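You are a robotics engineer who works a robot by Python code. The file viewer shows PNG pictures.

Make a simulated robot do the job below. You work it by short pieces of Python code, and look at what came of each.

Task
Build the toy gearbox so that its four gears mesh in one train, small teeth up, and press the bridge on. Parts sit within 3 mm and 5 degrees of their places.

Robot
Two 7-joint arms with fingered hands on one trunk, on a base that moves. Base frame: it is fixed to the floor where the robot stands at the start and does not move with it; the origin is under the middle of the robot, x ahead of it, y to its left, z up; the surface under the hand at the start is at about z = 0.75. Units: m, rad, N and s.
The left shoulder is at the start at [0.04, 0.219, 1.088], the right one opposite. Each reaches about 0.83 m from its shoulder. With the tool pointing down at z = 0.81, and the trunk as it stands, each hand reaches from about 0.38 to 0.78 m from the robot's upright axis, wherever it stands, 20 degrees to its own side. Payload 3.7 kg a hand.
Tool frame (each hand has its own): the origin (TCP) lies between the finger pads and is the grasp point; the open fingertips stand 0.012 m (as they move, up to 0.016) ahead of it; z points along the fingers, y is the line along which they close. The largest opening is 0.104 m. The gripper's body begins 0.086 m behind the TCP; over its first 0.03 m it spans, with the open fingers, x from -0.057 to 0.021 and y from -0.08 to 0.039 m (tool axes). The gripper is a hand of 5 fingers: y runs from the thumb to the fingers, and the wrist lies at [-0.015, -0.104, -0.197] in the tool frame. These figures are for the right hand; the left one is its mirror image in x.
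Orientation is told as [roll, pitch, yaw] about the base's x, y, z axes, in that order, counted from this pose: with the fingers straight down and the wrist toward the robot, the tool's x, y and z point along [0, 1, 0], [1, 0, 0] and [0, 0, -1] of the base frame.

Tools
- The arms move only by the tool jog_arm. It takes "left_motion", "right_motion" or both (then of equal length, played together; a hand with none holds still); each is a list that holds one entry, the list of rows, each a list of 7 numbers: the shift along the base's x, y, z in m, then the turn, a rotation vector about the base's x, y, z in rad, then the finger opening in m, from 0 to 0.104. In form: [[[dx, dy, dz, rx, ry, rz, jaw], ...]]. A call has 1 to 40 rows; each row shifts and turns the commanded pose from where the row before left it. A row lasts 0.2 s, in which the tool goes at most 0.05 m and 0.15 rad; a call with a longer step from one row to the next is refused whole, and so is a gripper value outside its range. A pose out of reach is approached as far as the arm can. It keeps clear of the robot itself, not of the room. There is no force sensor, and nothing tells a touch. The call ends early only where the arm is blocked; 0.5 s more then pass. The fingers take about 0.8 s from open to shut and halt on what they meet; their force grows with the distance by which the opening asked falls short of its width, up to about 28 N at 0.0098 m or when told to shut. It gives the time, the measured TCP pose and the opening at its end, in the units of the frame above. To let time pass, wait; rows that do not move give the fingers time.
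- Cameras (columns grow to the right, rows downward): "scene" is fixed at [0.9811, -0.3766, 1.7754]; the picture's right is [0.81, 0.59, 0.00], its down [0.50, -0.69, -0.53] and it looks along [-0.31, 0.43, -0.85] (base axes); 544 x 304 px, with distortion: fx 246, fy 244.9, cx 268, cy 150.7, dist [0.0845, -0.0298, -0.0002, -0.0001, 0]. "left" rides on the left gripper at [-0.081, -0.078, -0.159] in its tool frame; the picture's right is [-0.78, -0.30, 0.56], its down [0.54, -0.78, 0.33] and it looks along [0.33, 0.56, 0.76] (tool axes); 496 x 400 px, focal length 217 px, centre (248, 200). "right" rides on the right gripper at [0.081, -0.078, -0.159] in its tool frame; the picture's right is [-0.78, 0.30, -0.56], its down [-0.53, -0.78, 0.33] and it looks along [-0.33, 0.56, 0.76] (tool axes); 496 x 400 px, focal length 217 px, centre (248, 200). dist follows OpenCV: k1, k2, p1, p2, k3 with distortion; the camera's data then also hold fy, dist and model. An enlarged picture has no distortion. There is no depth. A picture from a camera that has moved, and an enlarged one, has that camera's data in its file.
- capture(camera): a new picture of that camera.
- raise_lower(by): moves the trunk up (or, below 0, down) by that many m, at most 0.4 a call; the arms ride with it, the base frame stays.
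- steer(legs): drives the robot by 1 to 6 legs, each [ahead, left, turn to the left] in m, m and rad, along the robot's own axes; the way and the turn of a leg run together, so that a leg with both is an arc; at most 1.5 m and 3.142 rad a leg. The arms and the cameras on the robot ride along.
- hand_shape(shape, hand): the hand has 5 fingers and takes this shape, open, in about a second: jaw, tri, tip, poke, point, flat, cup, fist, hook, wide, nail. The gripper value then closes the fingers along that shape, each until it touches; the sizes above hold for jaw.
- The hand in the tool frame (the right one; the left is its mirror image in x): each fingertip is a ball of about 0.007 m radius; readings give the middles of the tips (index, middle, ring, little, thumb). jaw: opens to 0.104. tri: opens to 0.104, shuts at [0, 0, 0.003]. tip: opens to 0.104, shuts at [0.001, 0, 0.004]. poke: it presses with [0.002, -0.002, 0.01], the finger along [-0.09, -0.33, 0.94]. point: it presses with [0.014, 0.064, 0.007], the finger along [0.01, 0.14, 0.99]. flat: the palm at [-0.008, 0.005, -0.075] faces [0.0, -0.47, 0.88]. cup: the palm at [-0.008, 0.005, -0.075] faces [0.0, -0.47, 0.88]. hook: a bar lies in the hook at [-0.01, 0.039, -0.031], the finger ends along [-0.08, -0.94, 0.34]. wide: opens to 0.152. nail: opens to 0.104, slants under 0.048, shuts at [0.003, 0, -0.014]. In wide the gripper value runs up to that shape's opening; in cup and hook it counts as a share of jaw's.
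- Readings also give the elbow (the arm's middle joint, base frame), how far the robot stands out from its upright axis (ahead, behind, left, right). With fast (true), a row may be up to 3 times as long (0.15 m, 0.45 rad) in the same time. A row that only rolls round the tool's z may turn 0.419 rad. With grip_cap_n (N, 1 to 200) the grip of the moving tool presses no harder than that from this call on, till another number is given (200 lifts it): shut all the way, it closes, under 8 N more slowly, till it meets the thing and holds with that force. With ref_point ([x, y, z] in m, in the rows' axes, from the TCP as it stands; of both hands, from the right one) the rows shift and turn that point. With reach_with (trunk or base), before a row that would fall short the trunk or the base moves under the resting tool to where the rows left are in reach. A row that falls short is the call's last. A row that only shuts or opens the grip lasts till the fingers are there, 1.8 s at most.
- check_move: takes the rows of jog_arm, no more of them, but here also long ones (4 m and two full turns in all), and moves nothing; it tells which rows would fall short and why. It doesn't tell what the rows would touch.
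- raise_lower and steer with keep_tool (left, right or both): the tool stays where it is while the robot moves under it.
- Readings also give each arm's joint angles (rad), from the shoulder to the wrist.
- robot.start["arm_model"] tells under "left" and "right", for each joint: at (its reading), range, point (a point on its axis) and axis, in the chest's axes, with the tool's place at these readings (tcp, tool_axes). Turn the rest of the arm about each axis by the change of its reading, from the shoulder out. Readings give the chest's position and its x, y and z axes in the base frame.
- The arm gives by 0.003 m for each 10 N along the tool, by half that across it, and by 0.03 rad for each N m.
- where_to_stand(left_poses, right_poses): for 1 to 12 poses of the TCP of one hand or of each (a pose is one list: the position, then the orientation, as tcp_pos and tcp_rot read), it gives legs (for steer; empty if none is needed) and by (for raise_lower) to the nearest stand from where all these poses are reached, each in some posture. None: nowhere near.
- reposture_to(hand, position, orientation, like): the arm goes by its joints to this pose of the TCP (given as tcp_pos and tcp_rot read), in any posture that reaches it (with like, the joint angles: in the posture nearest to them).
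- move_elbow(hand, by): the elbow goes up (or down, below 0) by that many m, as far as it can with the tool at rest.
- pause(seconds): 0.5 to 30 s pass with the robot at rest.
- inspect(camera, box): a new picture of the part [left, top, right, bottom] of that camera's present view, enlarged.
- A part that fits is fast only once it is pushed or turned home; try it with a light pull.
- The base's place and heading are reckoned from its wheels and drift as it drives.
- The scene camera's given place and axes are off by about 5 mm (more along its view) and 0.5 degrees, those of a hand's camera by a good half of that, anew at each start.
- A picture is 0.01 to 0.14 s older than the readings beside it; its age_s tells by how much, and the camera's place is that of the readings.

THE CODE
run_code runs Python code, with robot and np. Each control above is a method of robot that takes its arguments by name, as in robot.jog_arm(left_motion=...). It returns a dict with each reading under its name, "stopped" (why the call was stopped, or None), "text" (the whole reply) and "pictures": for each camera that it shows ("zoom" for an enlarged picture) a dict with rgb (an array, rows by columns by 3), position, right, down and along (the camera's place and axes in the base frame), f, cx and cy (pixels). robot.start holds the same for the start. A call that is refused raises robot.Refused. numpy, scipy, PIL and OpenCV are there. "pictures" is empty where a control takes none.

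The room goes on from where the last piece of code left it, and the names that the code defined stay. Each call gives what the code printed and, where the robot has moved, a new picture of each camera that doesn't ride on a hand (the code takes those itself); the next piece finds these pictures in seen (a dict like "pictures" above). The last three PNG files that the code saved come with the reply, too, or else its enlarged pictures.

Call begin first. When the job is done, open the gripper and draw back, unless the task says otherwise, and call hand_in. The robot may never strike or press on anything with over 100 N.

Request:
begin()

```text
The code runs in /workdir/runs/start0.
time_s: 0.0
left_tcp_pos: [0.3473, 0.3488, 1.0705]
left_tcp_rot: [-0.002, 0.002, 0.0]
left_grip_width: 0.1036
left_shape: jaw
left_fingertips: [[-0.0054, 0.0572, 0.003], [0.0109, 0.0596, 0.0042], [0.0286, 0.0601, 0.0011], [0.0427, 0.0566, -0.0186], [0.0002, -0.0593, 0.0019]]
left_joint angles: [0.175, 1.653, 0.522, 2.224, 1.658, -1.564, 0.691]
left_elbow: [0.053, 0.5289, 1.124]
right_tcp_pos: [0.4762, -0.0341, 1.0833]
right_tcp_rot: [-0.001, 0.002, 0.001]
right_grip_width: 0.1034
right_shape: jaw
right_fingertips: [[0.0063, 0.0575, 0.0023], [-0.0107, 0.0591, 0.0038], [-0.0278, 0.0596, 0.0002], [-0.043, 0.0571, -0.0192], [-0.0005, -0.0587, 0.0021]]
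right_joint angles: [1.719, 0.335, -1.089, 1.763, -2.002, 1.927, -1.908]
right_elbow: [0.3397, -0.3057, 1.1409]
trunk travel left (down, up): [-0.325, 0.146]
robot x, y, heading: [0.0033, 0.0024, 0.004]
stands out: [0.553, 0.387, 0.605, 0.373]
chest position: [0.0014, 0.0024, 1.0878]
chest axes: [[1.0, 0.0, -0.0011], [0.0, 1.0, -0.0016], [0.0011, 0.0016, 1.0]]
at 0 s; pictures: scene
```

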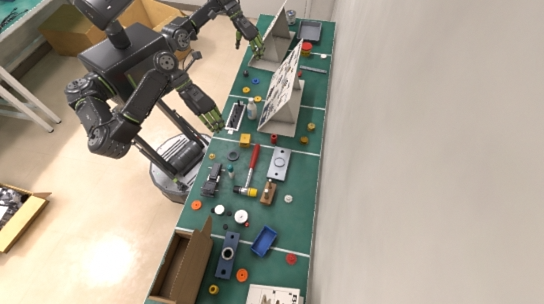

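```python
import json
print({k:v for k,v in robot.start.items() if k not in('pictures','text')})
from PIL import Image
r=robot.inspect(camera='scene',box=[170,110,330,300])
r=robot.inspect(camera='scene',box=[200,10,350,160])
for c in ['left','right']:
    r=robot.capture(camera=c)
    p=r['pictures'][c]
    print({k:v for k,v in p.items() if k!='rgb'})
    Image.fromarray(p['rgb']).resize((992,800),Image.LANCZOS).save(c+'.png')
```

```text
{'stopped': None, 'time_s': 0.0, 'left_tcp_pos': [0.3473, 0.3488, 1.0705], 'left_tcp_rot': [-0.002, 0.002, 0.0], 'left_grip_width': 0.1036, 'left_shape': 'jaw', 'left_fingertips': [[-0.0054, 0.0572, 0.003], [0.0109, 0.0596, 0.0042], [0.0286, 0.0601, 0.0011], [0.0427, 0.0566, -0.0186], [0.0002, -0.0593, 0.0019]], 'left_joint angles': [0.175, 1.653, 0.522, 2.224, 1.658, -1.564, 0.691], 'left_elbow': [0.053, 0.5289, 1.124], 'right_tcp_pos': [0.4762, -0.0341, 1.0833], 'right_tcp_rot': [-0.001, 0.002, 0.001], 'right_grip_width': 0.1034, 'right_shape': 'jaw', 'right_fingertips': [[0.0063, 0.0575, 0.0023], [-0.0107, 0.0591, 0.0038], [-0.0278, 0.0596, 0.0002], [-0.043, 0.0571, -0.0192], [-0.0005, -0.0587, 0.0021]], 'right_joint angles': [1.719, 0.335, -1.089, 1.763, -2.002, 1.927, -1.908], 'right_elbow': [0.3397, -0.3057, 1.1409], 'trunk travel left (down, up)': [-0.325, 0.146], 'robot x, y, heading': [0.0033, 0.0024, 0.004], 'stands out': [0.553, 0.387, 0.605, 0.373], 'chest position': [0.0014, 0.0024, 1.0878], 'chest axes': [[1.0, 0.0, -0.0011], [0.0, 1.0, -0.0016], [0.0011, 0.0016, 1.0]], 'arm_model': {'left': {'at': [0.17453, 1.6537, 0.52098, 2.22407, 1.65841, -1.56434, 0.69185], 'range': [[-1.15192, 2.96706], [-0.40143, 2.56563], [-2.56563, 2.56563], [0.03491, 2.51327], [-2.86234, 2.86234], [-2.00713, 2.00713], [-3.00197, 3.00197]], 'point':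 [[0.0389, 0.1489, 0.0009], [0.0389, 0.2174, 0.001], [0.0375, 0.3122, 0.0089], [0.0496, 0.5326, 0.0401], [0.1167, 0.4881, 0.0921], [0.2397, 0.3608, 0.1832], [0.2729, 0.3609, 0.1393]], 'axis': [[0.0, -1.0, -0.0016], [0.9846, -0.0003, 0.1746], [0.0145, -0.9964, -0.0831], [0.641, 0.073, -0.7641], [-0.6182, 0.6391, -0.4576], [-0.5093, -0.7691, -0.3862], [-0.6026, -0.0016, 0.798]], 'slides': [False, False, False, False, False, False, False], 'tcp': [0.3444, 0.3462, -0.014], 'tool_axes': [[0.0003, 1.0, 0.0022], [1.0, -0.0003, 0.001], [0.001, 0.0022, -1.0]]}, 'right': {'at': [1.71845, 0.33475, -1.08943, 1.76261, -2.00189, 1.92667, -1.90747], 'range': [[-1.15192, 2.96706], [-0.40143, 2.56563], [-2.56563, 2.56563], [0.03491, 2.51327], [-2.86234, 2.86234], [-2.00713, 2.00713], [-3.00197, 3.00197]], 'point': [[0.0389, -0.1523, 0.0004], [0.0389, -0.2209, 0.0003], [0.1278, -0.2521, 0.0135], [0.3395, -0.3084, 0.0545], [0.3622, -0.2289, 0.1029], [0.3697, -0.0529, 0.1958], [0.4028, -0.0528, 0.1519]], 'axis': [[0.0, -1.0, -0.0016], [0.1481, 0.0016, -0.989], [0.9341, -0.3288, 0.1394], [-0.2817, -0.4386, 0.8534], [0.0373, 0.8837, 0.4666], [-0.7534, 0.3316, -0.5678], [0.6024, 0.0017, -0.7982]], 'slides': [False, False, False, False, False, False, False], 'tcp': [0.4742, -0.0375, -0.0013], 'tool_axes': [[0.0001, 1.0, 0.0022], [1.0, -0.0001, 0.0007], [0.0007, 0.0022, -1.0]]}}}
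{'position': array([0.2687, 0.2681, 1.2298]), 'right': array([-0.2952, -0.777 , -0.556 ]), 'down': array([-0.7777,  0.5335, -0.3326]), 'along': array([ 0.555 ,  0.3341, -0.7618]), 'f': 216.7, 'cx': 248.0, 'cy': 200.0, 'age_s': 0.031}
{'position': array([0.3985, 0.047 , 1.2446]), 'right': array([ 0.2973, -0.7759,  0.5563]), 'down': array([-0.7769, -0.5352, -0.3314]), 'along': array([ 0.5549, -0.3337, -0.7621]), 'f': 216.7, 'cx': 248.0, 'cy': 200.0, 'age_s': 0.054}
at 0 s; pictures: left.png, right.png
```

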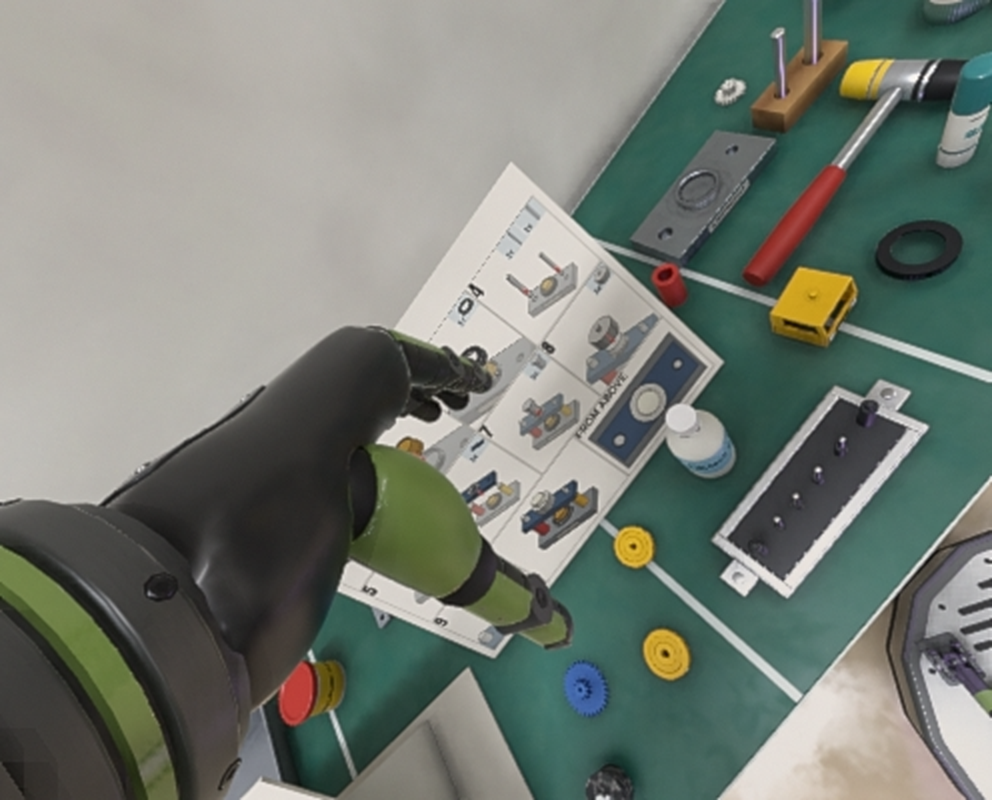

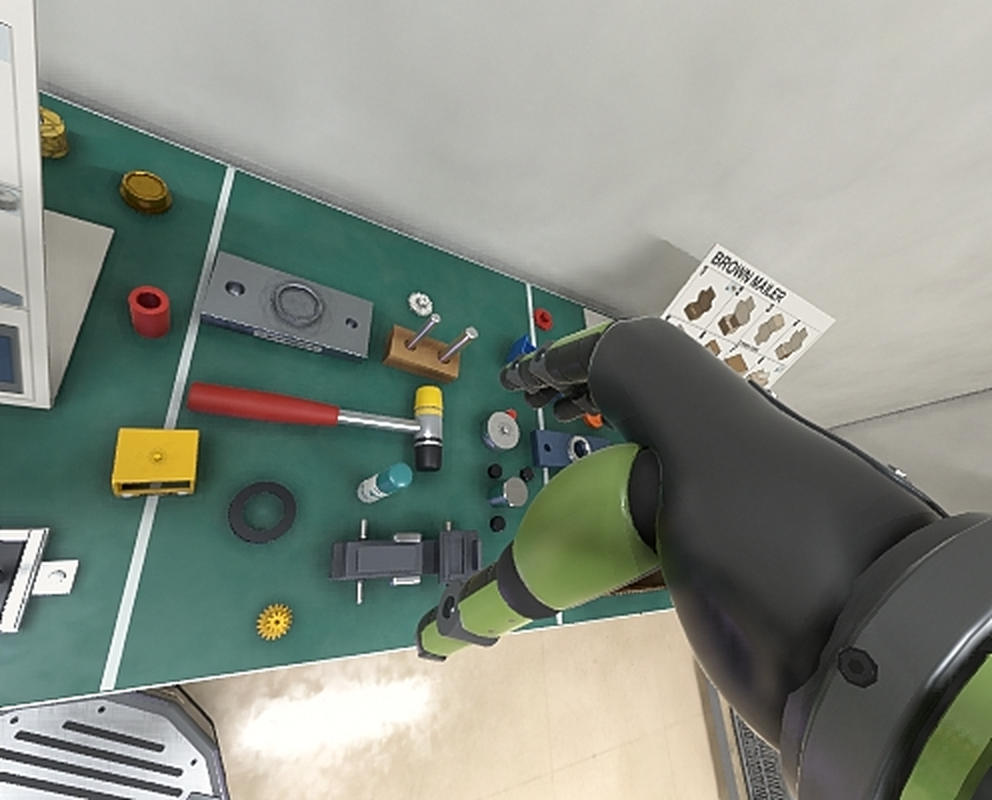

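```python
def zoom(cam,box,name=None):
    r=robot.inspect(camera=cam,box=box)
    p=r['pictures']['zoom']
    if name: Image.fromarray(p['rgb']).save(name)
    return p
p=zoom('scene',[215,60,295,140],'z1.png');print(p['rgb'].shape,{k:v for k,v in p.items() if k!='rgb'})
p=zoom('scene',[235,5,335,105],'z2.png')
p=zoom('scene',[185,125,305,235],'z3.png')
```

```text
(307, 544, 3) {'position': array([ 0.9811, -0.3766,  1.7754]), 'right': array([0.8101, 0.5863, 0.    ]), 'down': array([ 0.4963, -0.6857, -0.5324]), 'along': array([-0.3122,  0.4313, -0.8465]), 'f': 951.8, 'cx': 321.9, 'cy': 348.5, 'age_s': 0.047}
at 0 s; pictures: z1.png, z2.png, z3.png
```

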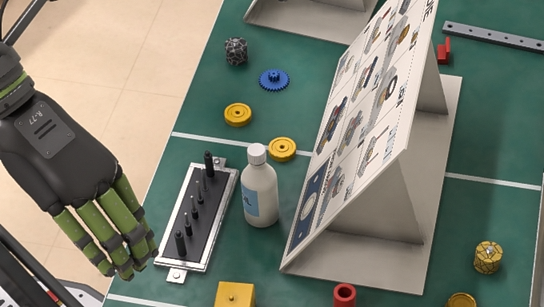

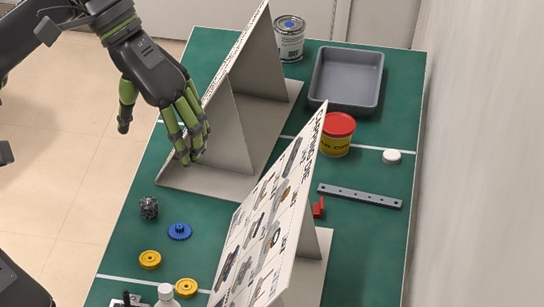

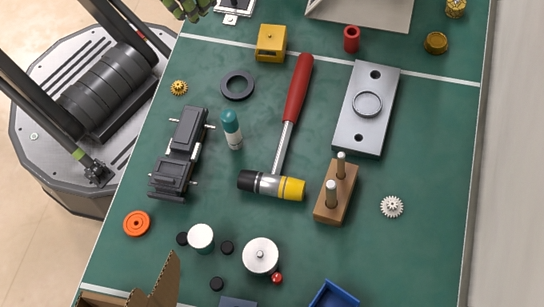

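```python
p=zoom('left',[345,180,475,310],'z1.png');print(p['rgb'].shape,{k:v for k,v in p.items() if k!='rgb'})
p=zoom('left',[260,250,380,400],'z2.png')
p=zoom('scene',[140,190,320,304],'z3.png')
```

```text
(400, 496, 3) {'position': array([0.2687, 0.2681, 1.2298]), 'right': array([-0.2952, -0.777 , -0.556 ]), 'down': array([-0.7777,  0.5335, -0.3326]), 'along': array([ 0.555 ,  0.3341, -0.7618]), 'f': 666.6, 'cx': -250.5, 'cy': 61.5, 'age_s': 0.031}
at 0 s; pictures: z1.png, z2.png, z3.png
```

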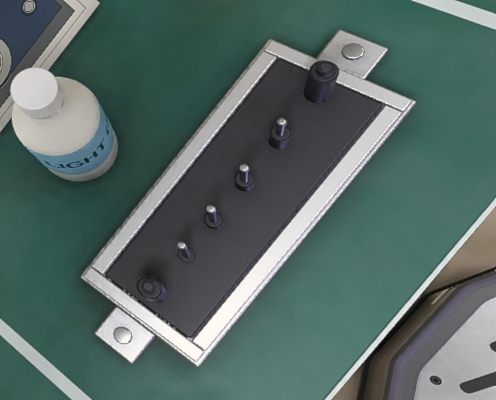

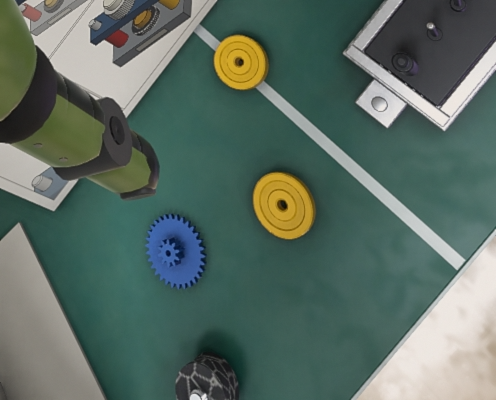

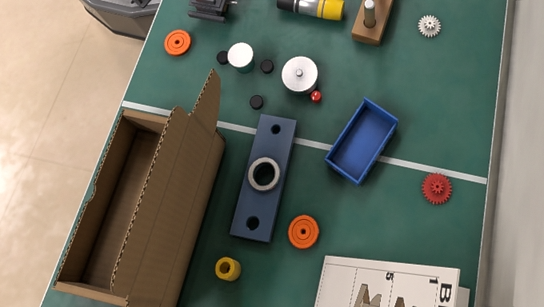

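```python
import cv2
from scipy.spatial.transform import Rotation as R
def ray(p,u,v):
    if p.get('dist') is not None:
        K=np.array([[p['f'],0,p['cx']],[0,p.get('fy',p['f']),p['cy']],[0,0,1]])
        xy=cv2.undistortPoints(np.array([[[u,v]]],float),K,np.array(p['dist'],float))[0,0]
    else: xy=[(u-p['cx'])/p['f'],(v-p['cy'])/p['f']]
    d=np.array(p['along'])+xy[0]*np.array(p['right'])+xy[1]*np.array(p['down'])
    return np.array(p['position']),d/np.linalg.norm(d)
def hit(p,u,v,z=0.75):
    o,d=ray(p,u,v); return o+d*(z-o[2])/d[2]
def proj(p,X):
    X=np.array(X,float)-p['position']
    a=X@p['along']
    return np.array([p['cx']+p['f']*(X@p['right'])/a,p['cy']+p['f']*(X@p['down'])/a]).T
s=robot.start['pictures']['scene']
print({k:v for k,v in s.items() if k!='rgb'})
for n,(u,v) in dict(blue=(256,81),yel=(212,156),white=(288,199),red=(291,259),house=(236,115),bar1=(301,67),bar2=(326,72),bottle=(252,114),stand_a=(258,130),stand_b=(295,137),stand2a=(248,65),stand2b=(277,72),ypul=(246,90),ypul2=(258,99),edge=(205,160),edge2=(245,55),back=(320,160),tire=(246,75),redthing=(301,74),ybox=(245,143)).items():
    print(n,hit(s,u,v).round(3))
p=zoom('scene',[285,45,335,95],'z1.png')
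p=zoom('scene',[240,0,310,75],'z2.png')
```

```text
{'position': array([ 0.9811, -0.3766,  1.7754]), 'right': array([0.8101, 0.5863, 0.    ]), 'down': array([ 0.4963, -0.6857, -0.5324]), 'along': array([-0.3122,  0.4313, -0.8465]), 'f': 246.0, 'cx': 268.0, 'cy': 150.7, 'fy': 244.9, 'dist': array([ 0.0845, -0.0298, -0.0002, -0.0001,  0.    ]), 'model': 'radial', 'age_s': 0.047}
blue [0.257 0.502 0.75 ]
yel [ 0.401 -0.038  0.75 ]
white [ 0.82  -0.006  0.75 ]
red [ 0.961 -0.199  0.75 ]
house [0.329 0.23  0.75 ]
bar1 [0.408 0.763 0.75 ]
bar2 [0.556 0.812 0.75 ]
bottle [0.394 0.286 0.75 ]
stand_a [0.486 0.219 0.75 ]
stand_b [0.666 0.294 0.75 ]
stand2a [0.13  0.586 0.75 ]
stand2b [0.313 0.64  0.75 ]
ypul [0.255 0.409 0.75 ]
ypul2 [0.354 0.394 0.75 ]
edge [ 0.39  -0.074  0.75 ]
edge2 [0.056 0.65  0.75 ]
back [0.836 0.249 0.75 ]
tire [0.177 0.508 0.75 ]
redthing [0.442 0.71  0.75 ]
ybox [0.483 0.115 0.75 ]
at 0 s; pictures: z1.png, z2.png
```

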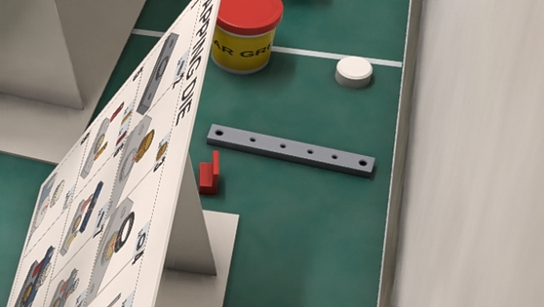

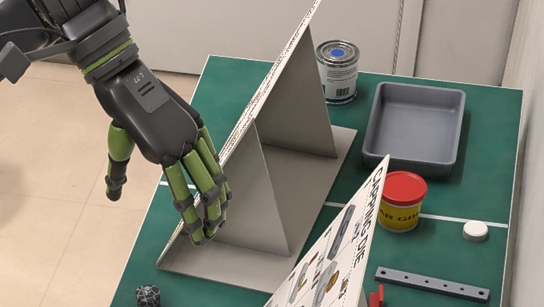

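```python
def tri(obs):
    A=np.zeros((3,3));b=np.zeros(3);L=[]
    for p,u,v in obs:
        o,d=ray(p,u,v);M=np.eye(3)-np.outer(d,d);A+=M;b+=M@o;L.append((o,M))
    X=np.linalg.solve(A,b)
    return X,[round(float(np.linalg.norm(M@(X-o))),4) for o,M in L]
zs=zoom('scene',[215,60,295,140])
pl=robot.capture(camera='left')['pictures']['left']
pr=robot.capture(camera='right')['pictures']['right']
print('stand1 top',tri([(zs,407,149),(pl,256,81)]))
print('stand1 low',tri([(zs,280,270),(pl,361,181)]))
print('bottle',tri([(zs,256,150),(pl,340,208)]))
print('blue',tri([(zs,274,76),(pl,291.5,345)]))
print('tab',tri([(zs,176,275),(pl,444,197),(pr,29,288)]))
z2=zoom('scene',[235,5,335,105])
z3=zoom('scene',[240,0,310,75])
print(hit(z3,156,268),hit(z3,310,293),hit(z3,356,130))
for z in (0.95,1.0,1.05,1.1): print(z,hit(z2,327,101,z),hit(z3,254,119,z))
```

```text
stand1 top (array([0.62369761, 0.27375627, 1.01161246]), [0.0014, 0.0014])
stand1 low (array([0.48659216, 0.21248443, 0.75361124]), [0.001, 0.001])
bottle (array([0.40685883, 0.2751659 , 0.87929658]), [0.0015, 0.0015])
blue (array([0.25822229, 0.49662454, 0.76194564]), [0.0001, 0.0001])
tab (array([0.37943146, 0.12508934, 0.75386941]), [0.0015, 0.0023, 0.0015])
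[0.1323455  0.57832563 0.75      ] [0.34686317 0.66627597 0.75      ] [0.1863214  1.04078327 0.75      ]
0.95 [0.40607031 0.74075664 0.95      ] [0.21715594 0.70511862 0.95      ]
1.0 [0.44090371 0.67307088 1.        ] [0.26343314 0.63959168 1.        ]
1.05 [0.4757371  0.60538511 1.05      ] [0.30971035 0.57406475 1.05      ]
1.1 [0.5105705  0.53769934 1.1       ] [0.35598755 0.50853782 1.1       ]
at 0 s; pictures: 014_zoom.png, 017_zoom.png, 018_zoom.png
```

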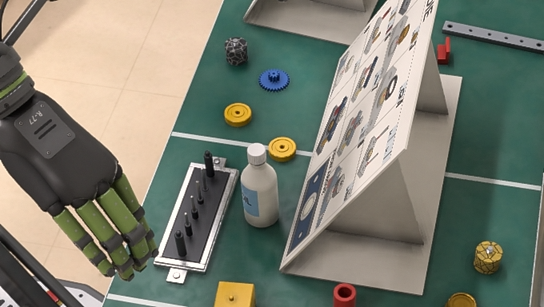

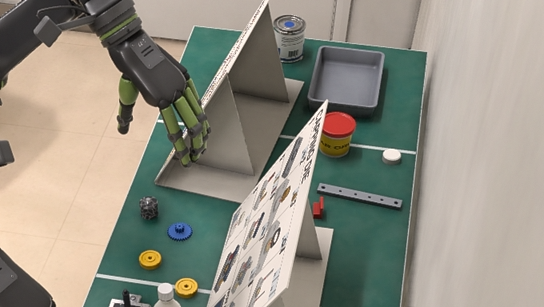

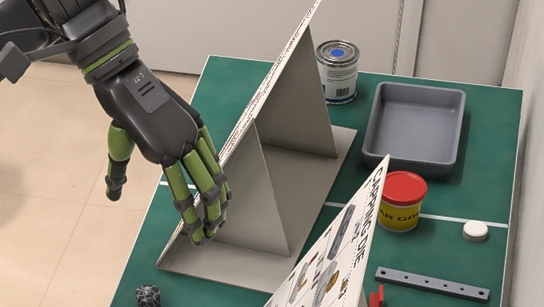

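```python
for n,(u,v) in dict(boxA=(45,50),boxA2=(95,58),boxA3=(150,25),boxA4=(180,18),boxB=(48,203),boxB2=(10,250),leg=(58,123),leg2=(50,131),baseL=(150,172),baseB=(185,203),baseT=(195,135)).items():
    print(n,hit(s,u,v,0).round(3),hit(s,u,v,0.25).round(3))
p=zoom('scene',[0,0,270,200],'z1.png')
p=zoom('scene',[110,100,250,304],'z2.png')
```

```text
boxA [-2.367  0.163  0.   ] [-1.895  0.087  0.25 ]
boxA2 [-1.85   0.397  0.   ] [-1.451  0.288  0.25 ]
boxA3 [-1.871  1.148  0.   ] [-1.469  0.933  0.25 ]
boxA4 [-1.7    1.469  0.   ] [-1.322  1.209  0.25 ]
boxB [-0.697 -0.765  0.   ] [-0.46  -0.711  0.25 ]
boxB2 [-0.582 -1.075  0.   ] [-0.362 -0.976  0.25 ]
leg [-1.333 -0.318  0.   ] [-1.007 -0.326  0.25 ]
leg2 [-1.304 -0.405  0.   ] [-0.982 -0.401  0.25 ]
baseL [-0.316 -0.185  0.   ] [-0.133 -0.212  0.25 ]
baseB [ 0.097 -0.208  0.   ] [ 0.222 -0.231  0.25 ]
baseT [-0.291  0.284  0.   ] [-0.112  0.191  0.25 ]
at 0 s; pictures: z1.png, z2.png
```

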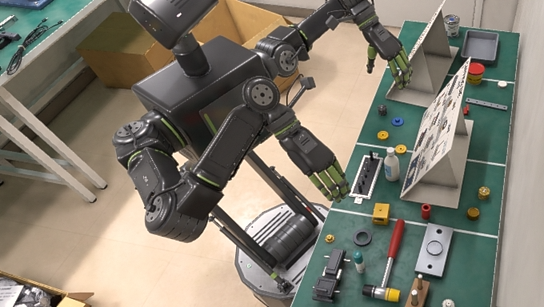

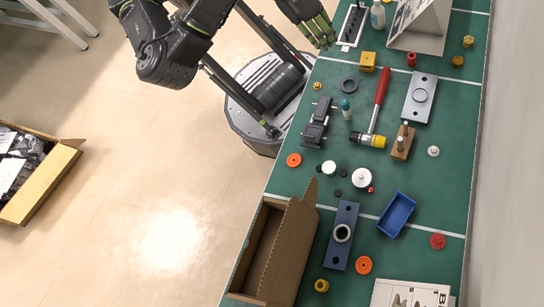

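```python
R0=np.array([[0,1,0],[1,0,0],[0,0,-1]],float).T
S={}
def upd(r):
    for k,v in r.items():
        if k not in('pictures','text'): S[k]=v
    if r.get('stopped'): print('STOPPED:',r['stopped'])
    return r
upd(robot.start)
def rot2R(e): return R.from_euler('xyz',e).as_matrix()@R0
def R2rot(M): return R.from_matrix(M@R0.T).as_euler('xyz')
def pose(h): return np.array(S[h+'_tcp_pos']),rot2R(S[h+'_tcp_rot'])
def st():
    for h in('left','right'): print(h,S[h+'_tcp_pos'],S[h+'_tcp_rot'],S[h+'_grip_width'],S[h+'_shape'],'elbow',S[h+'_elbow'],'q',S[h+'_joint angles'])
    print('base',S['robot x, y, heading'],'trunk',S['trunk travel left (down, up)'],'t',S['time_s'])
r=upd(robot.raise_lower(by=0.1))
r=upd(robot.steer(legs=[[-0.22,0,0],[0,0,0.43]]))
print(r['text'])
def cap(c,name=None,k=2):
    p=upd(robot.capture(camera=c))['pictures'][c]
    if name: Image.fromarray(p['rgb']).resize((p['rgb'].shape[1]*k,p['rgb'].shape[0]*k),Image.LANCZOS).save(name)
    return p
pl=cap('left','left.png');pr=cap('right','right.png')
```

```text
time_s: 4.9
left_tcp_pos: [-0.0455, 0.4634, 1.1719]
left_tcp_rot: [-0.002, 0.004, 0.427]
left_grip_width: 0.1036
left_shape: jaw
left_fingertips: [[-0.0054, 0.0572, 0.003], [0.0109, 0.0596, 0.0042], [0.0286, 0.0601, 0.0011], [0.0427, 0.0566, -0.0186], [0.0002, -0.0593, 0.0019]]
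left_joint angles: [0.187, 1.658, 0.51, 2.224, 1.663, -1.562, 0.693]
left_elbow: [-0.3918, 0.5066, 1.2257]
right_tcp_pos: [0.2311, 0.1683, 1.1842]
right_tcp_rot: [-0.001, 0.003, 0.426]
right_grip_width: 0.1037
right_shape: jaw
right_fingertips: [[0.0063, 0.0575, 0.0023], [-0.0107, 0.0591, 0.0038], [-0.0278, 0.0596, 0.0002], [-0.043, 0.0571, -0.0192], [-0.0005, -0.0587, 0.0021]]
right_joint angles: [1.723, 0.337, -1.093, 1.763, -1.998, 1.925, -1.908]
right_elbow: [0.2195, -0.1395, 1.2413]
trunk travel left (down, up): [-0.425, 0.047]
robot x, y, heading: [-0.2171, 0.0044, 0.425]
stands out: [0.553, 0.326, 0.605, 0.374]
chest position: [-0.2165, 0.0032, 1.1883]
chest axes: [[0.9101, 0.4143, -0.0018], [-0.4143, 0.9101, -0.0011], [0.0012, 0.0017, 1.0]]
at 5 s; pictures: scene, left.png, right.png
```

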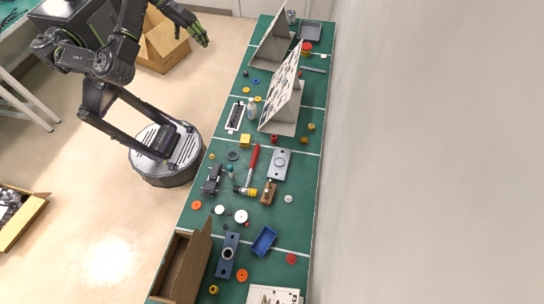

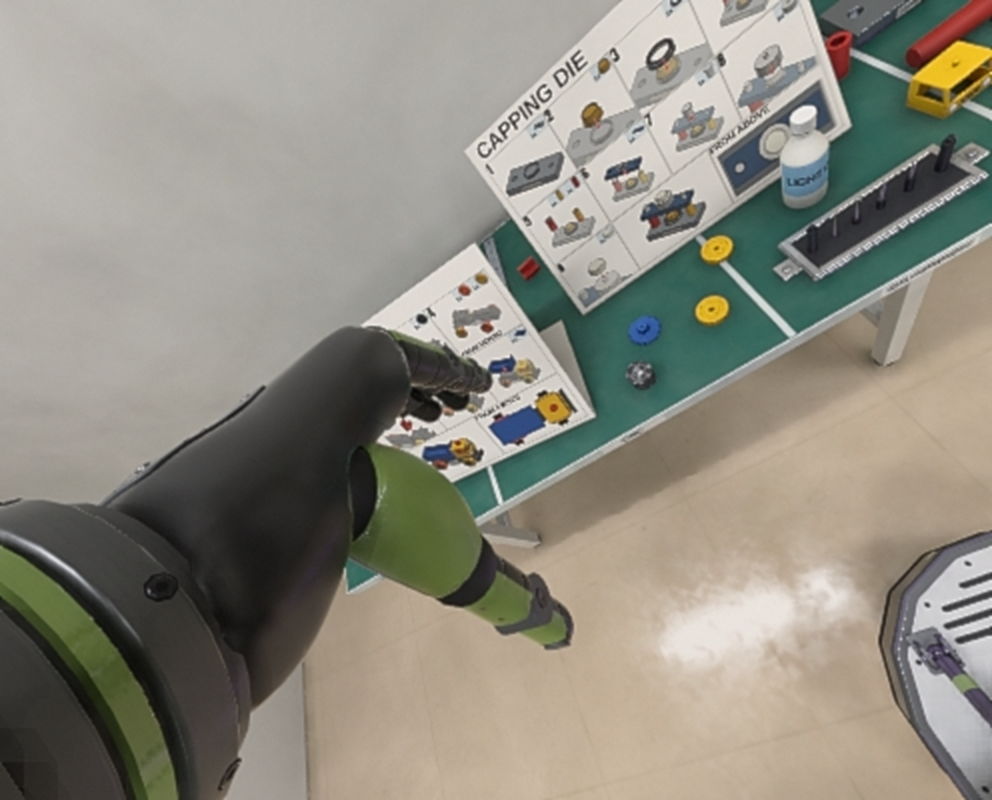

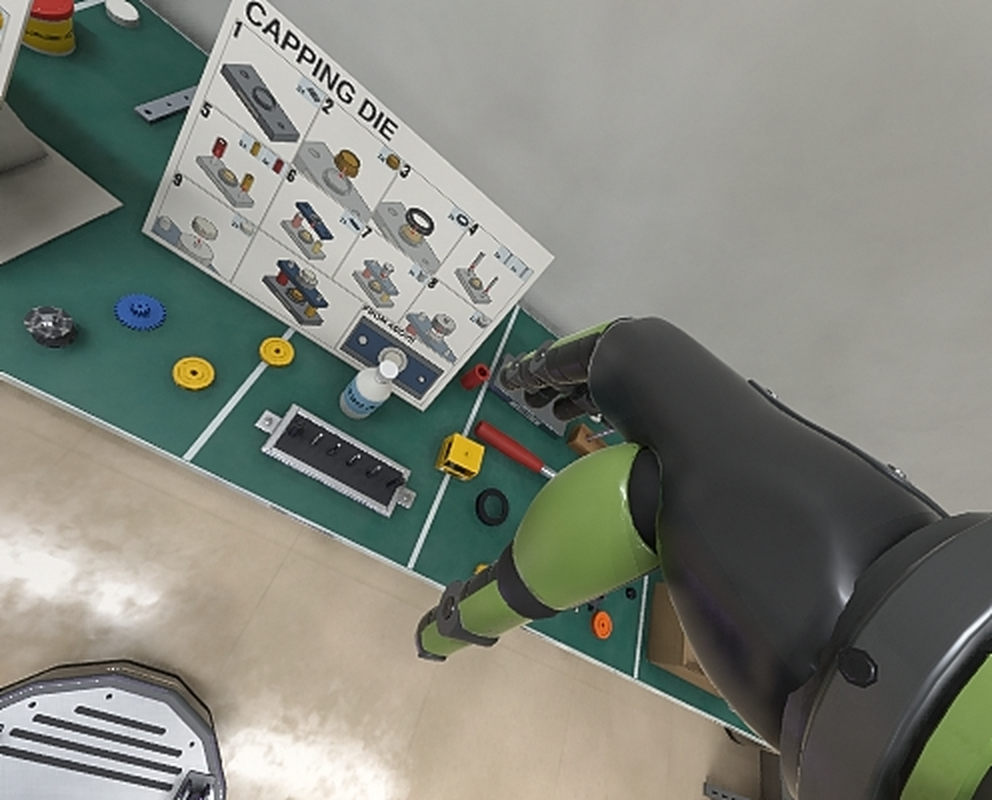

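```python
A=0.43
def Rz(a): return R.from_rotvec([0,0,a]).as_matrix()
def Rx(a): return R.from_rotvec([a,0,0]).as_matrix()
def Ry(a): return R.from_rotvec([0,a,0]).as_matrix()
B=Rz(A)
def b2w(x): return B@np.array(x,float)
def w2b(x): return B.T@np.array(x,float)
JAW={'left':0.104,'right':0.104}
def mkrows(p0,M0,p1,M1,jaw,step=0.04,rstep=0.12,nmin=1):
    d=np.array(p1)-p0; rv=R.from_matrix(M1@M0.T).as_rotvec()
    n=max(nmin,int(np.ceil(np.linalg.norm(d)/step)),int(np.ceil(np.linalg.norm(rv)/rstep)))
    return [list(map(float,d/n))+list(map(float,rv/n))+[float(jaw)] for i in range(n)]
def jog(h,rows,**kw):
    for i in range(0,len(rows),40):
        r=upd(robot.jog_arm(**{h+'_motion':[rows[i:i+40]]},**kw))
        if r.get('stopped'): print(r['text']);break
    JAW[h]=rows[-1][6]
    return r
def move(h,p=None,M=None,jaw=None,step=0.04,rstep=0.12,check=False,**kw):
    p0,M0=pose(h)
    if p is None:p=p0
    if M is None:M=M0
    rows=mkrows(p0,M0,p,M,JAW[h] if jaw is None else jaw,step,rstep)
    if check:
        r=robot.check_move(**{h+'_motion':[rows]});print(r['text']);return r
    r=jog(h,rows,**kw)
    p1,M1=pose(h)
    e=np.linalg.norm(p1-p);er=np.linalg.norm(R.from_matrix(M1@M.T).as_rotvec())
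    if e>0.003 or er>0.02: print('move err',(p1-p).round(4),round(er,3))
    return r
def shift(h,d,jaw=None,step=0.02,**kw):
    d=np.array(d,float);n=max(1,int(np.ceil(np.linalg.norm(d)/step)))
    return jog(h,[list(map(float,d/n))+[0,0,0,float(JAW[h] if jaw is None else jaw)]]*n,**kw)
def grip(h,w,n=1,**kw): return jog(h,[[0,0,0,0,0,0,float(w)]]*n,**kw)
ims=[]
for sh in ['tri','tip','nail']:
    r=upd(robot.hand_shape(shape=sh,hand='right'))
    print(sh,S['right_grip_width'],S['right_fingertips'])
    for w in (0.05,0.035,0.02,0.01):
        grip('right',w);print('  ',w,S['right_grip_width'],S['right_fingertips'])
        if w==0.02: ims.append(cap('right')['rgb'])
Image.fromarray(np.hstack(ims)).save('a.png')
```

```text
tri 0.1019 [[0.0076, 0.0576, 0.0036], [-0.0088, 0.0595, 0.0039], [-0.0248, -0.0073, -0.0536], [-0.0371, -0.0097, -0.0563], [-0.0005, -0.0587, 0.0021]]
   0.05 0.0491 [[0.0089, 0.0316, 0.0039], [-0.009, 0.0322, 0.004], [-0.025, -0.0068, -0.0554], [-0.0361, -0.008, -0.0621], [-0.001, -0.0326, 0.0026]]
   0.035 0.0334 [[0.0085, 0.0245, 0.0046], [-0.0091, 0.0253, 0.0029], [-0.025, -0.0068, -0.0554], [-0.0376, -0.0086, -0.0615], [0.0, -0.0253, 0.0033]]
   0.02 0.0182 [[0.0091, 0.0167, 0.0041], [-0.0084, 0.0171, 0.0027], [-0.0247, -0.007, -0.0564], [-0.0376, -0.0086, -0.0615], [0.0003, -0.0174, 0.0032]]
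   0.01 0.0091 [[0.0092, 0.0121, 0.0037], [-0.0093, 0.0118, 0.0038], [-0.0245, -0.0071, -0.0554], [-0.0357, -0.0079, -0.0618], [-0.0003, -0.0121, 0.0038]]
tip 0.103 [[0.0011, 0.0584, 0.0019], [-0.0089, -0.0038, -0.044], [-0.0245, -0.0071, -0.0554], [-0.0357, -0.0079, -0.0618], [0.0001, -0.0591, 0.0021]]
   0.05 0.0499 [[0.0005, 0.0319, 0.0043], [-0.0091, -0.0041, -0.047], [-0.0255, -0.0073, -0.056], [-0.0357, -0.0079, -0.0618], [0.0003, -0.032, 0.0035]]
   0.035 0.0355 [[0.0001, 0.0246, 0.0042], [-0.0091, -0.0041, -0.047], [-0.0251, -0.007, -0.0552], [-0.0357, -0.0079, -0.0618], [-0.0003, -0.0244, 0.0028]]
   0.02 0.0189 [[0.0013, 0.0159, 0.0035], [-0.0085, -0.0045, -0.0479], [-0.0252, -0.008, -0.0564], [-0.0357, -0.0079, -0.0618], [0.0005, -0.0178, 0.0025]]
   0.01 0.0098 [[0.001, 0.0133, 0.004], [-0.0089, -0.0041, -0.0467], [-0.0259, -0.0067, -0.0552], [-0.0357, -0.0079, -0.0618], [0.0002, -0.0124, 0.003]]
nail 0.0953 [[0.0006, 0.0546, 0.0031], [-0.0089, -0.0041, -0.0467], [-0.0259, -0.0067, -0.0552], [-0.0357, -0.0079, -0.0618], [0.0002, -0.0583, 0.0029]]
   0.05 0.0331 [[0.002, 0.0198, -0.0134], [-0.0096, -0.0038, -0.0493], [-0.0247, -0.0067, -0.0581], [-0.0361, -0.0082, -0.0632], [0.0012, -0.0212, -0.014]]
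   0.035 0.0354 [[0.0021, 0.0241, -0.0138], [-0.009, -0.0044, -0.0463], [-0.0252, -0.0072, -0.0544], [-0.0375, -0.0079, -0.0623], [0.0009, -0.0252, -0.0151]]
   0.02 0.0195 [[0.0026, 0.0156, -0.0141], [-0.009, -0.0044, -0.0463], [-0.0248, -0.007, -0.0561], [-0.0375, -0.0079, -0.0623], [0.0024, -0.0184, -0.0148]]
   0.01 0.008 [[0.0038, 0.0092, -0.0153], [-0.009, -0.0047, -0.0477], [-0.0248, -0.007, -0.0561], [-0.0363, -0.008, -0.0627], [0.0028, -0.0098, -0.0154]]
at 24 s; pictures: scene, a.png
```

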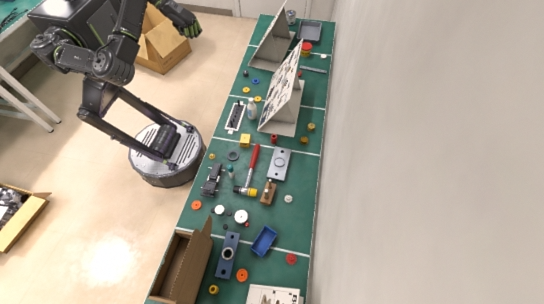

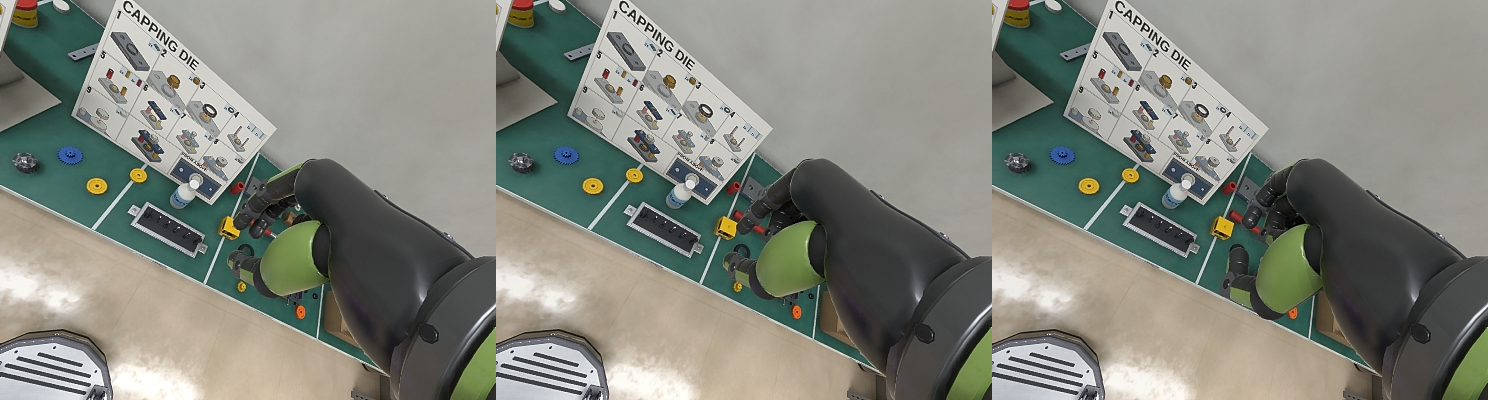

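```python
upd(robot.hand_shape(shape='tri',hand='right'));JAW['right']=0.104
grip('right',0.02)
MN=B@R0
move('right',b2w([0.36,-0.03,1.0]),MN)
upd(robot.raise_lower(by=-0.08))
move('right',b2w([0.36,-0.03,0.86]),MN)
st()
def zoomat(c,X,half,name=None,p=None):
    if p is None: p=cap(c)
    u,v=proj(p,X); H,W=p['rgb'].shape[:2]
    hh=half*H/W
    u=min(max(u,half),W-half);v=min(max(v,hh),H-hh)
    q=zoom(c,[int(round(u-half)),int(round(v-hh)),int(round(u+half)),int(round(v+hh))])
    if name: Image.fromarray(q['rgb']).resize((q['rgb'].shape[1]*2,q['rgb'].shape[0]*2),Image.CUBIC if hasattr(Image,'CUBIC') else Image.BICUBIC).save(name)
    return q
p1=cap('right','a.png')
H1=zoomat('right',b2w([0.395,0.071,0.77]),90,'b.png',p1)
```

```text
left [-0.0457, 0.4623, 1.0906] [-0.004, 0.001, 0.428] 0.1036 jaw elbow [-0.3913, 0.5079, 1.1464] q [0.194, 1.648, 0.497, 2.227, 1.655, -1.564, 0.691]
right [0.3393, 0.1235, 0.8585] [-0.002, -0.002, 0.434] 0.0189 tri elbow [0.2175, -0.2284, 1.0534] q [1.347, 0.63, -1.445, 1.752, -2.34, 1.316, -1.97]
base [-0.2171, 0.0045, 0.425] trunk [-0.345, 0.127] t 31.2
at 31 s; pictures: scene, a.png, b.png
```

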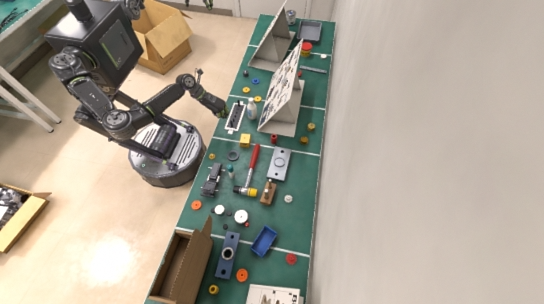

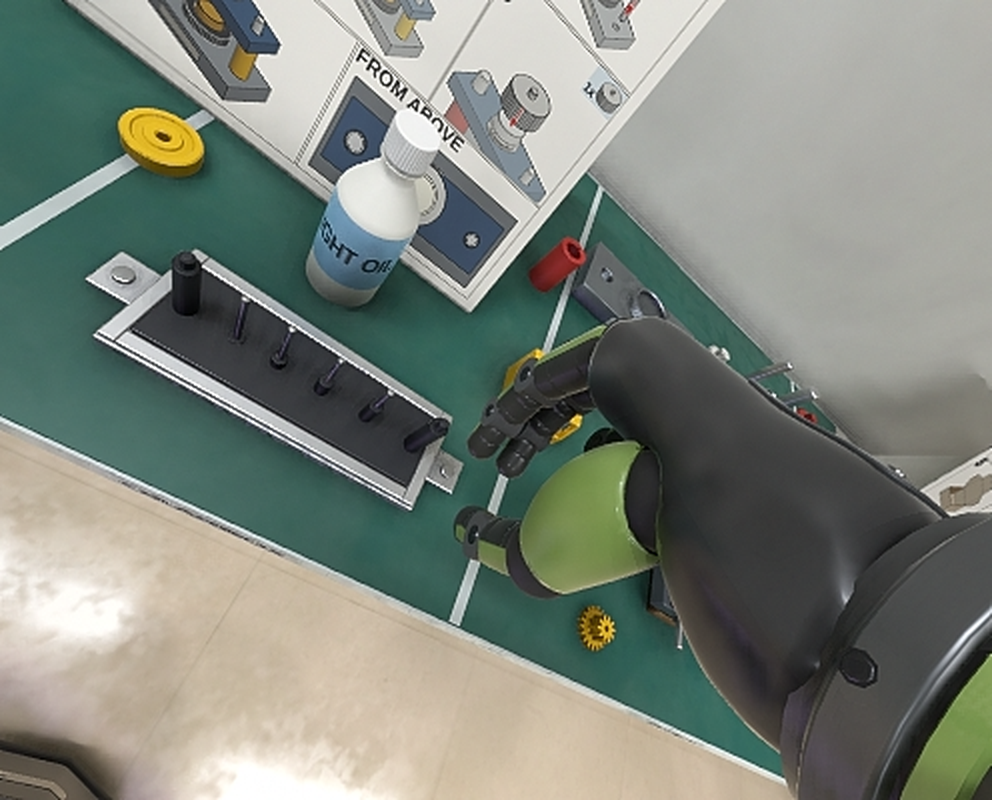

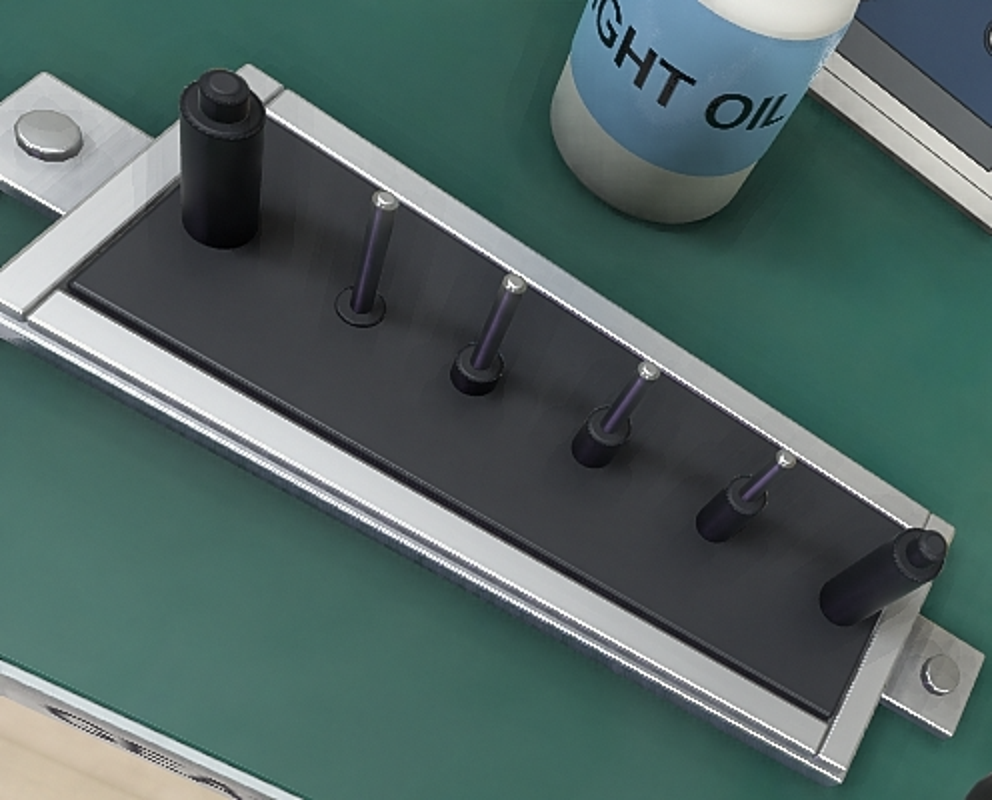

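```python
def shot(c,X,half,name=None):
    p=cap(c); q=zoomat(c,X,half,name,p)
    q['tool']=pose(c); q['cam']=c; q['full']=p; q['base']=S['robot x, y, heading']
    return q
H1['tool']=pose('right');H1['cam']='right'
HC=b2w([0.395,0.071,0.77])
move('right',b2w([0.36,-0.03,0.93]),MN)
move('right',b2w([0.36,0.13,0.93]),MN)
move('right',b2w([0.36,0.13,0.86]),MN)
H2=shot('right',HC,85,'a.png')
move('right',b2w([0.36,0.0,0.93]),MN)
move('right',b2w([0.42,-0.03,0.93]),B@Rz(0.6)@R0)
H3=shot('right',HC,75,'b.png')
move('right',b2w([0.33,0.0,0.90]),B@Ry(-0.5)@R0)
H4=shot('right',HC,85,'c.png')
st()
```

```text
left [-0.0453, 0.4629, 1.09] [-0.003, 0.001, 0.427] 0.1036 jaw elbow [-0.3936, 0.5111, 1.1464] q [0.195, 1.653, 0.494, 2.225, 1.656, -1.56, 0.691]
right [0.2987, 0.1392, 0.8985] [0.005, -0.493, 0.427] 0.0189 tri elbow [0.2276, -0.2051, 1.1475] q [1.747, 0.553, -2.087, 2.128, -2.852, 1.377, -1.169]
base [-0.2171, 0.0045, 0.425] trunk [-0.345, 0.127] t 39.8
at 40 s; pictures: scene, a.png, b.png, c.png
```

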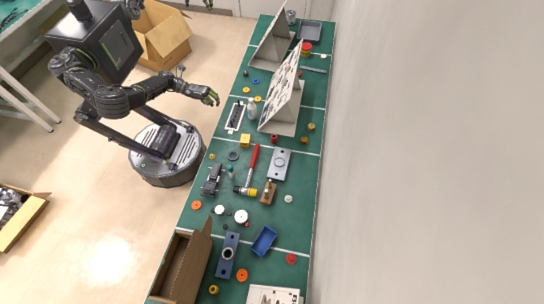

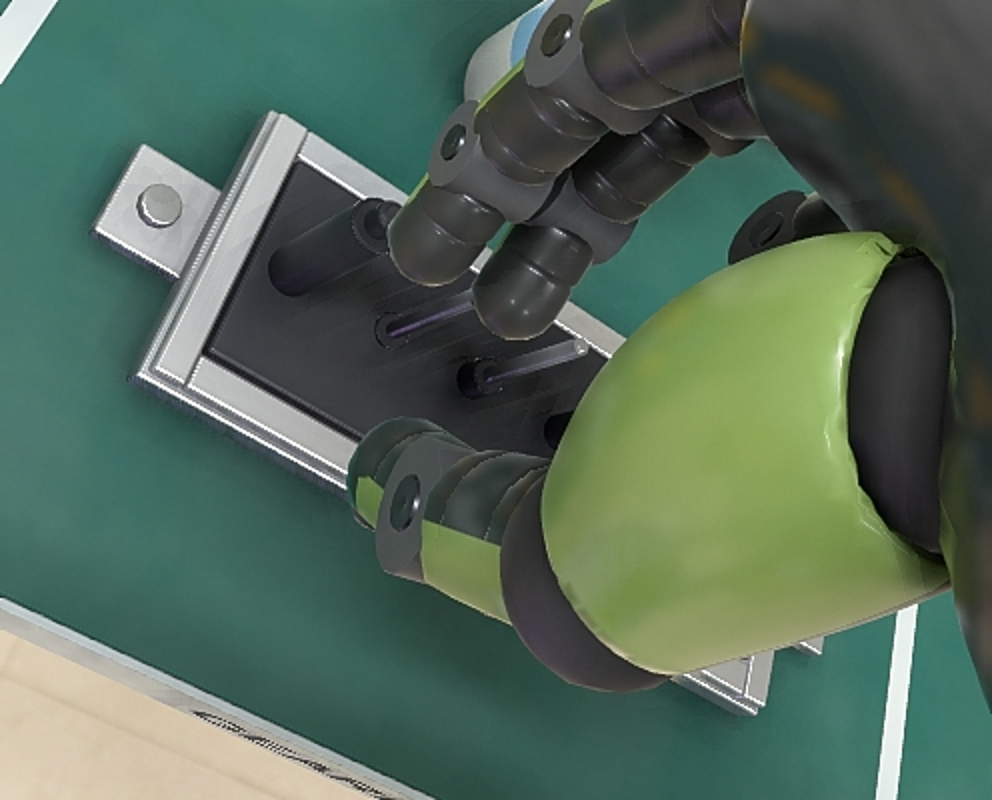

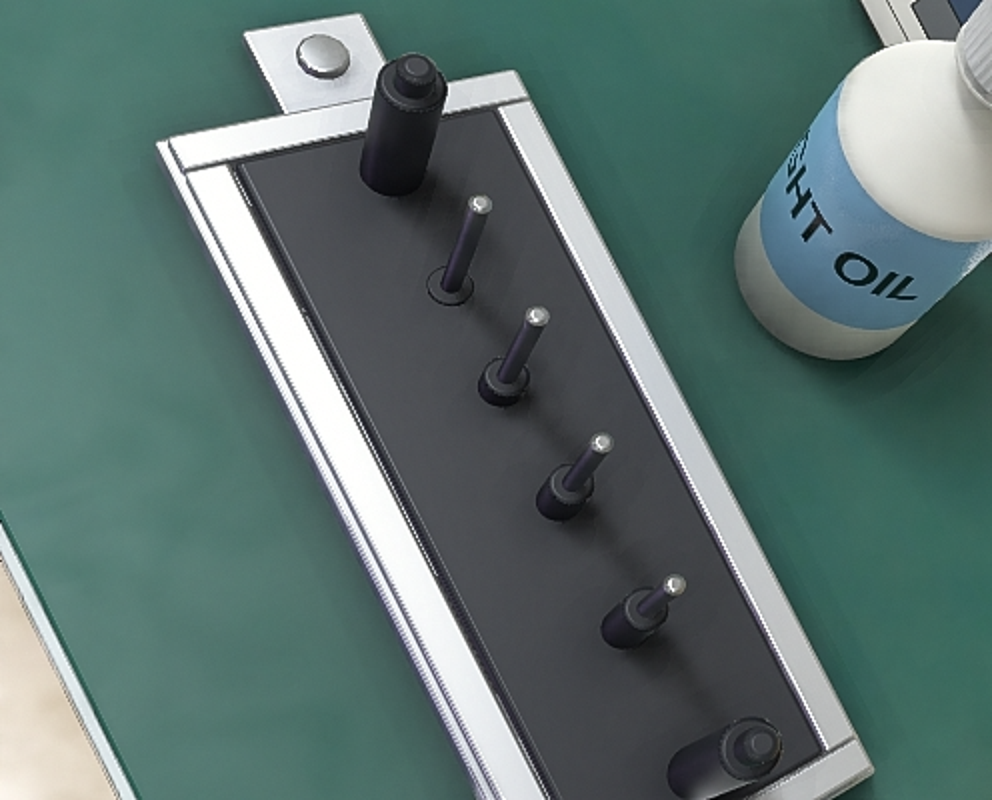

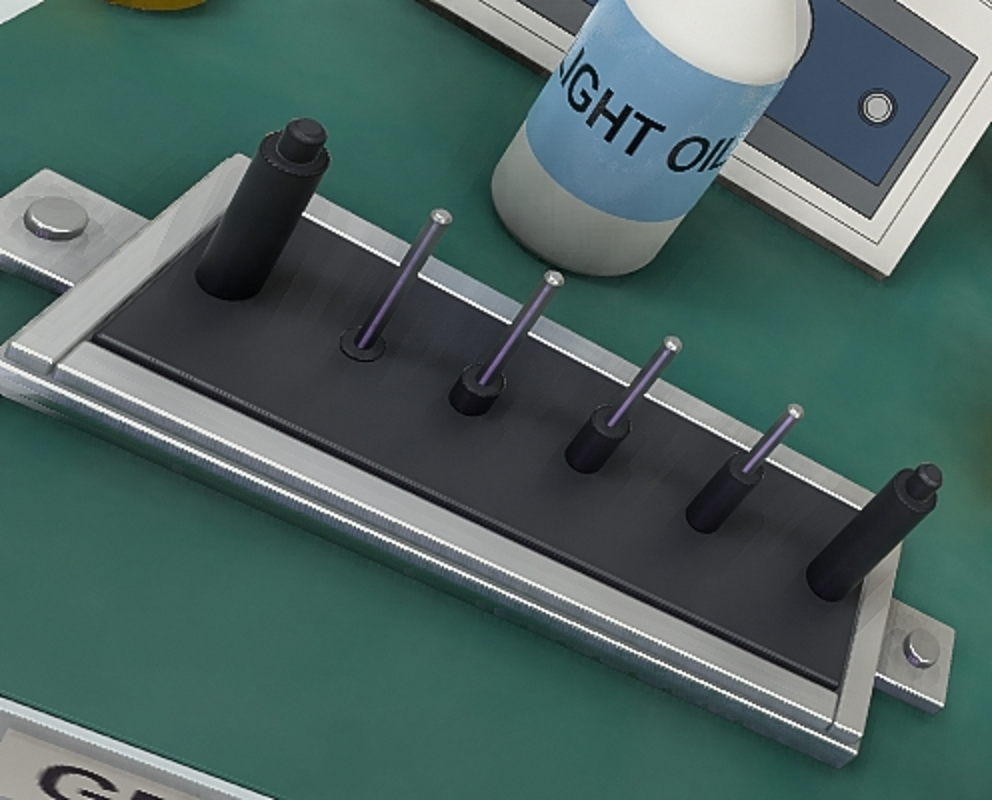

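```python
C={ 'PL':[(H1,224,87),(H3,414,70),(H4,306,131)],
 'A1':[(H1,385,200),(H3,480,204),(H4,441,216)],
 'A2':[(H1,514,284),(H3,538,316),(H4,554,278),(H2,582,347)],
 'A3':[(H1,649,370),(H3,602,442),(H4,673,344)],
 'A4':[(H1,786,459),(H3,675,584),(H4,795,411)],
 'PR':[(H1,931,545),(H3,760,743),(H4,930,473)],
 'SL':[(H1,48,132),(H3,323,54),(H4,56,213),(H2,160,205)],
 'SR':[(H1,941,674),(H4,922,645)],
 'c1':[(H1,360,305),(H3,451,285),(H4,363,343)],
 'c2':[(H1,481,362),(H3,507,375),(H4,484,381)],
 'c3':[(H1,610,426),(H3,573,483),(H4,612,421)],
 'c4':[(H1,747,494),(H3,647,608),(H4,746,470)],
 'pl':[(H1,222,107),(H3,411,84),(H4,296,154)],
 'pr':[(H1,920,555),(H3,751,748),(H4,916,490)],
 'plateFL':[(H1,68,286),(H3,240,166),(H4,97,335),(H2,206,353)],
 'plateFR':[(H1,828,716),(H4,838,683)],
}
def t2(obs): return tri([(p,(u+.5)/2,(v+.5)/2) for p,u,v in obs])
PT={}
for k,o in C.items():
    X,e=t2(o);PT[k]=X;print(k,(w2b(X)*1000).round(1),e)
ks=['PL','A1','A2','A3','A4','PR']
print([round(1000*np.linalg.norm((PT[a]-PT[b])[:2]),1) for a,b in zip(ks,ks[1:])])
p=cap('right','a.png')
q=zoomat('right',b2w([0.323,0.07,0.735]),80,'b.png',p)
```

```text
PL [399.8 129.5 806.9] [0.002, 0.0009, 0.0011]
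A1 [400.  101.2 804. ] [0.0019, 0.0008, 0.0012]
A2 [398.5  75.8 806.4] [0.002, 0.0005, 0.0016, 0.001]
A3 [399.8  48.6 803.7] [0.0018, 0.0007, 0.0013]
A4 [399.8  17.8 803.4] [0.0016, 0.0007, 0.001]
PR [399.2 -16.6 806.7] [0.0017, 0.0009, 0.0009]
SL [399.1 161.  758.1] [0.002, 0.0006, 0.0014, 0.0007]
SR [402.4 -51.1 750.6] [0.0008, 0.0008]
c1 [400.2 101.3 761.6] [0.0019, 0.0007, 0.0013]
c2 [400.1  76.4 768.1] [0.0019, 0.0007, 0.0014]
c3 [400.   48.6 774.7] [0.0016, 0.0007, 0.0011]
c4 [399.9  17.6 780.6] [0.0019, 0.0008, 0.0014]
pl [399.9 129.6 800.6] [0.0021, 0.0007, 0.0015]
pr [399.3 -17.1 800.2] [0.0016, 0.0008, 0.001]
plateFL [373.5 138.  762.3] [0.002, 0.0007, 0.0011, 0.0007]
plateFR [375.6 -26.7 757.8] [0.0011, 0.0011]
[np.float64(28.3), np.float64(25.4), np.float64(27.2), np.float64(30.9), np.float64(34.4)]
at 40 s; pictures: a.png, b.png
```

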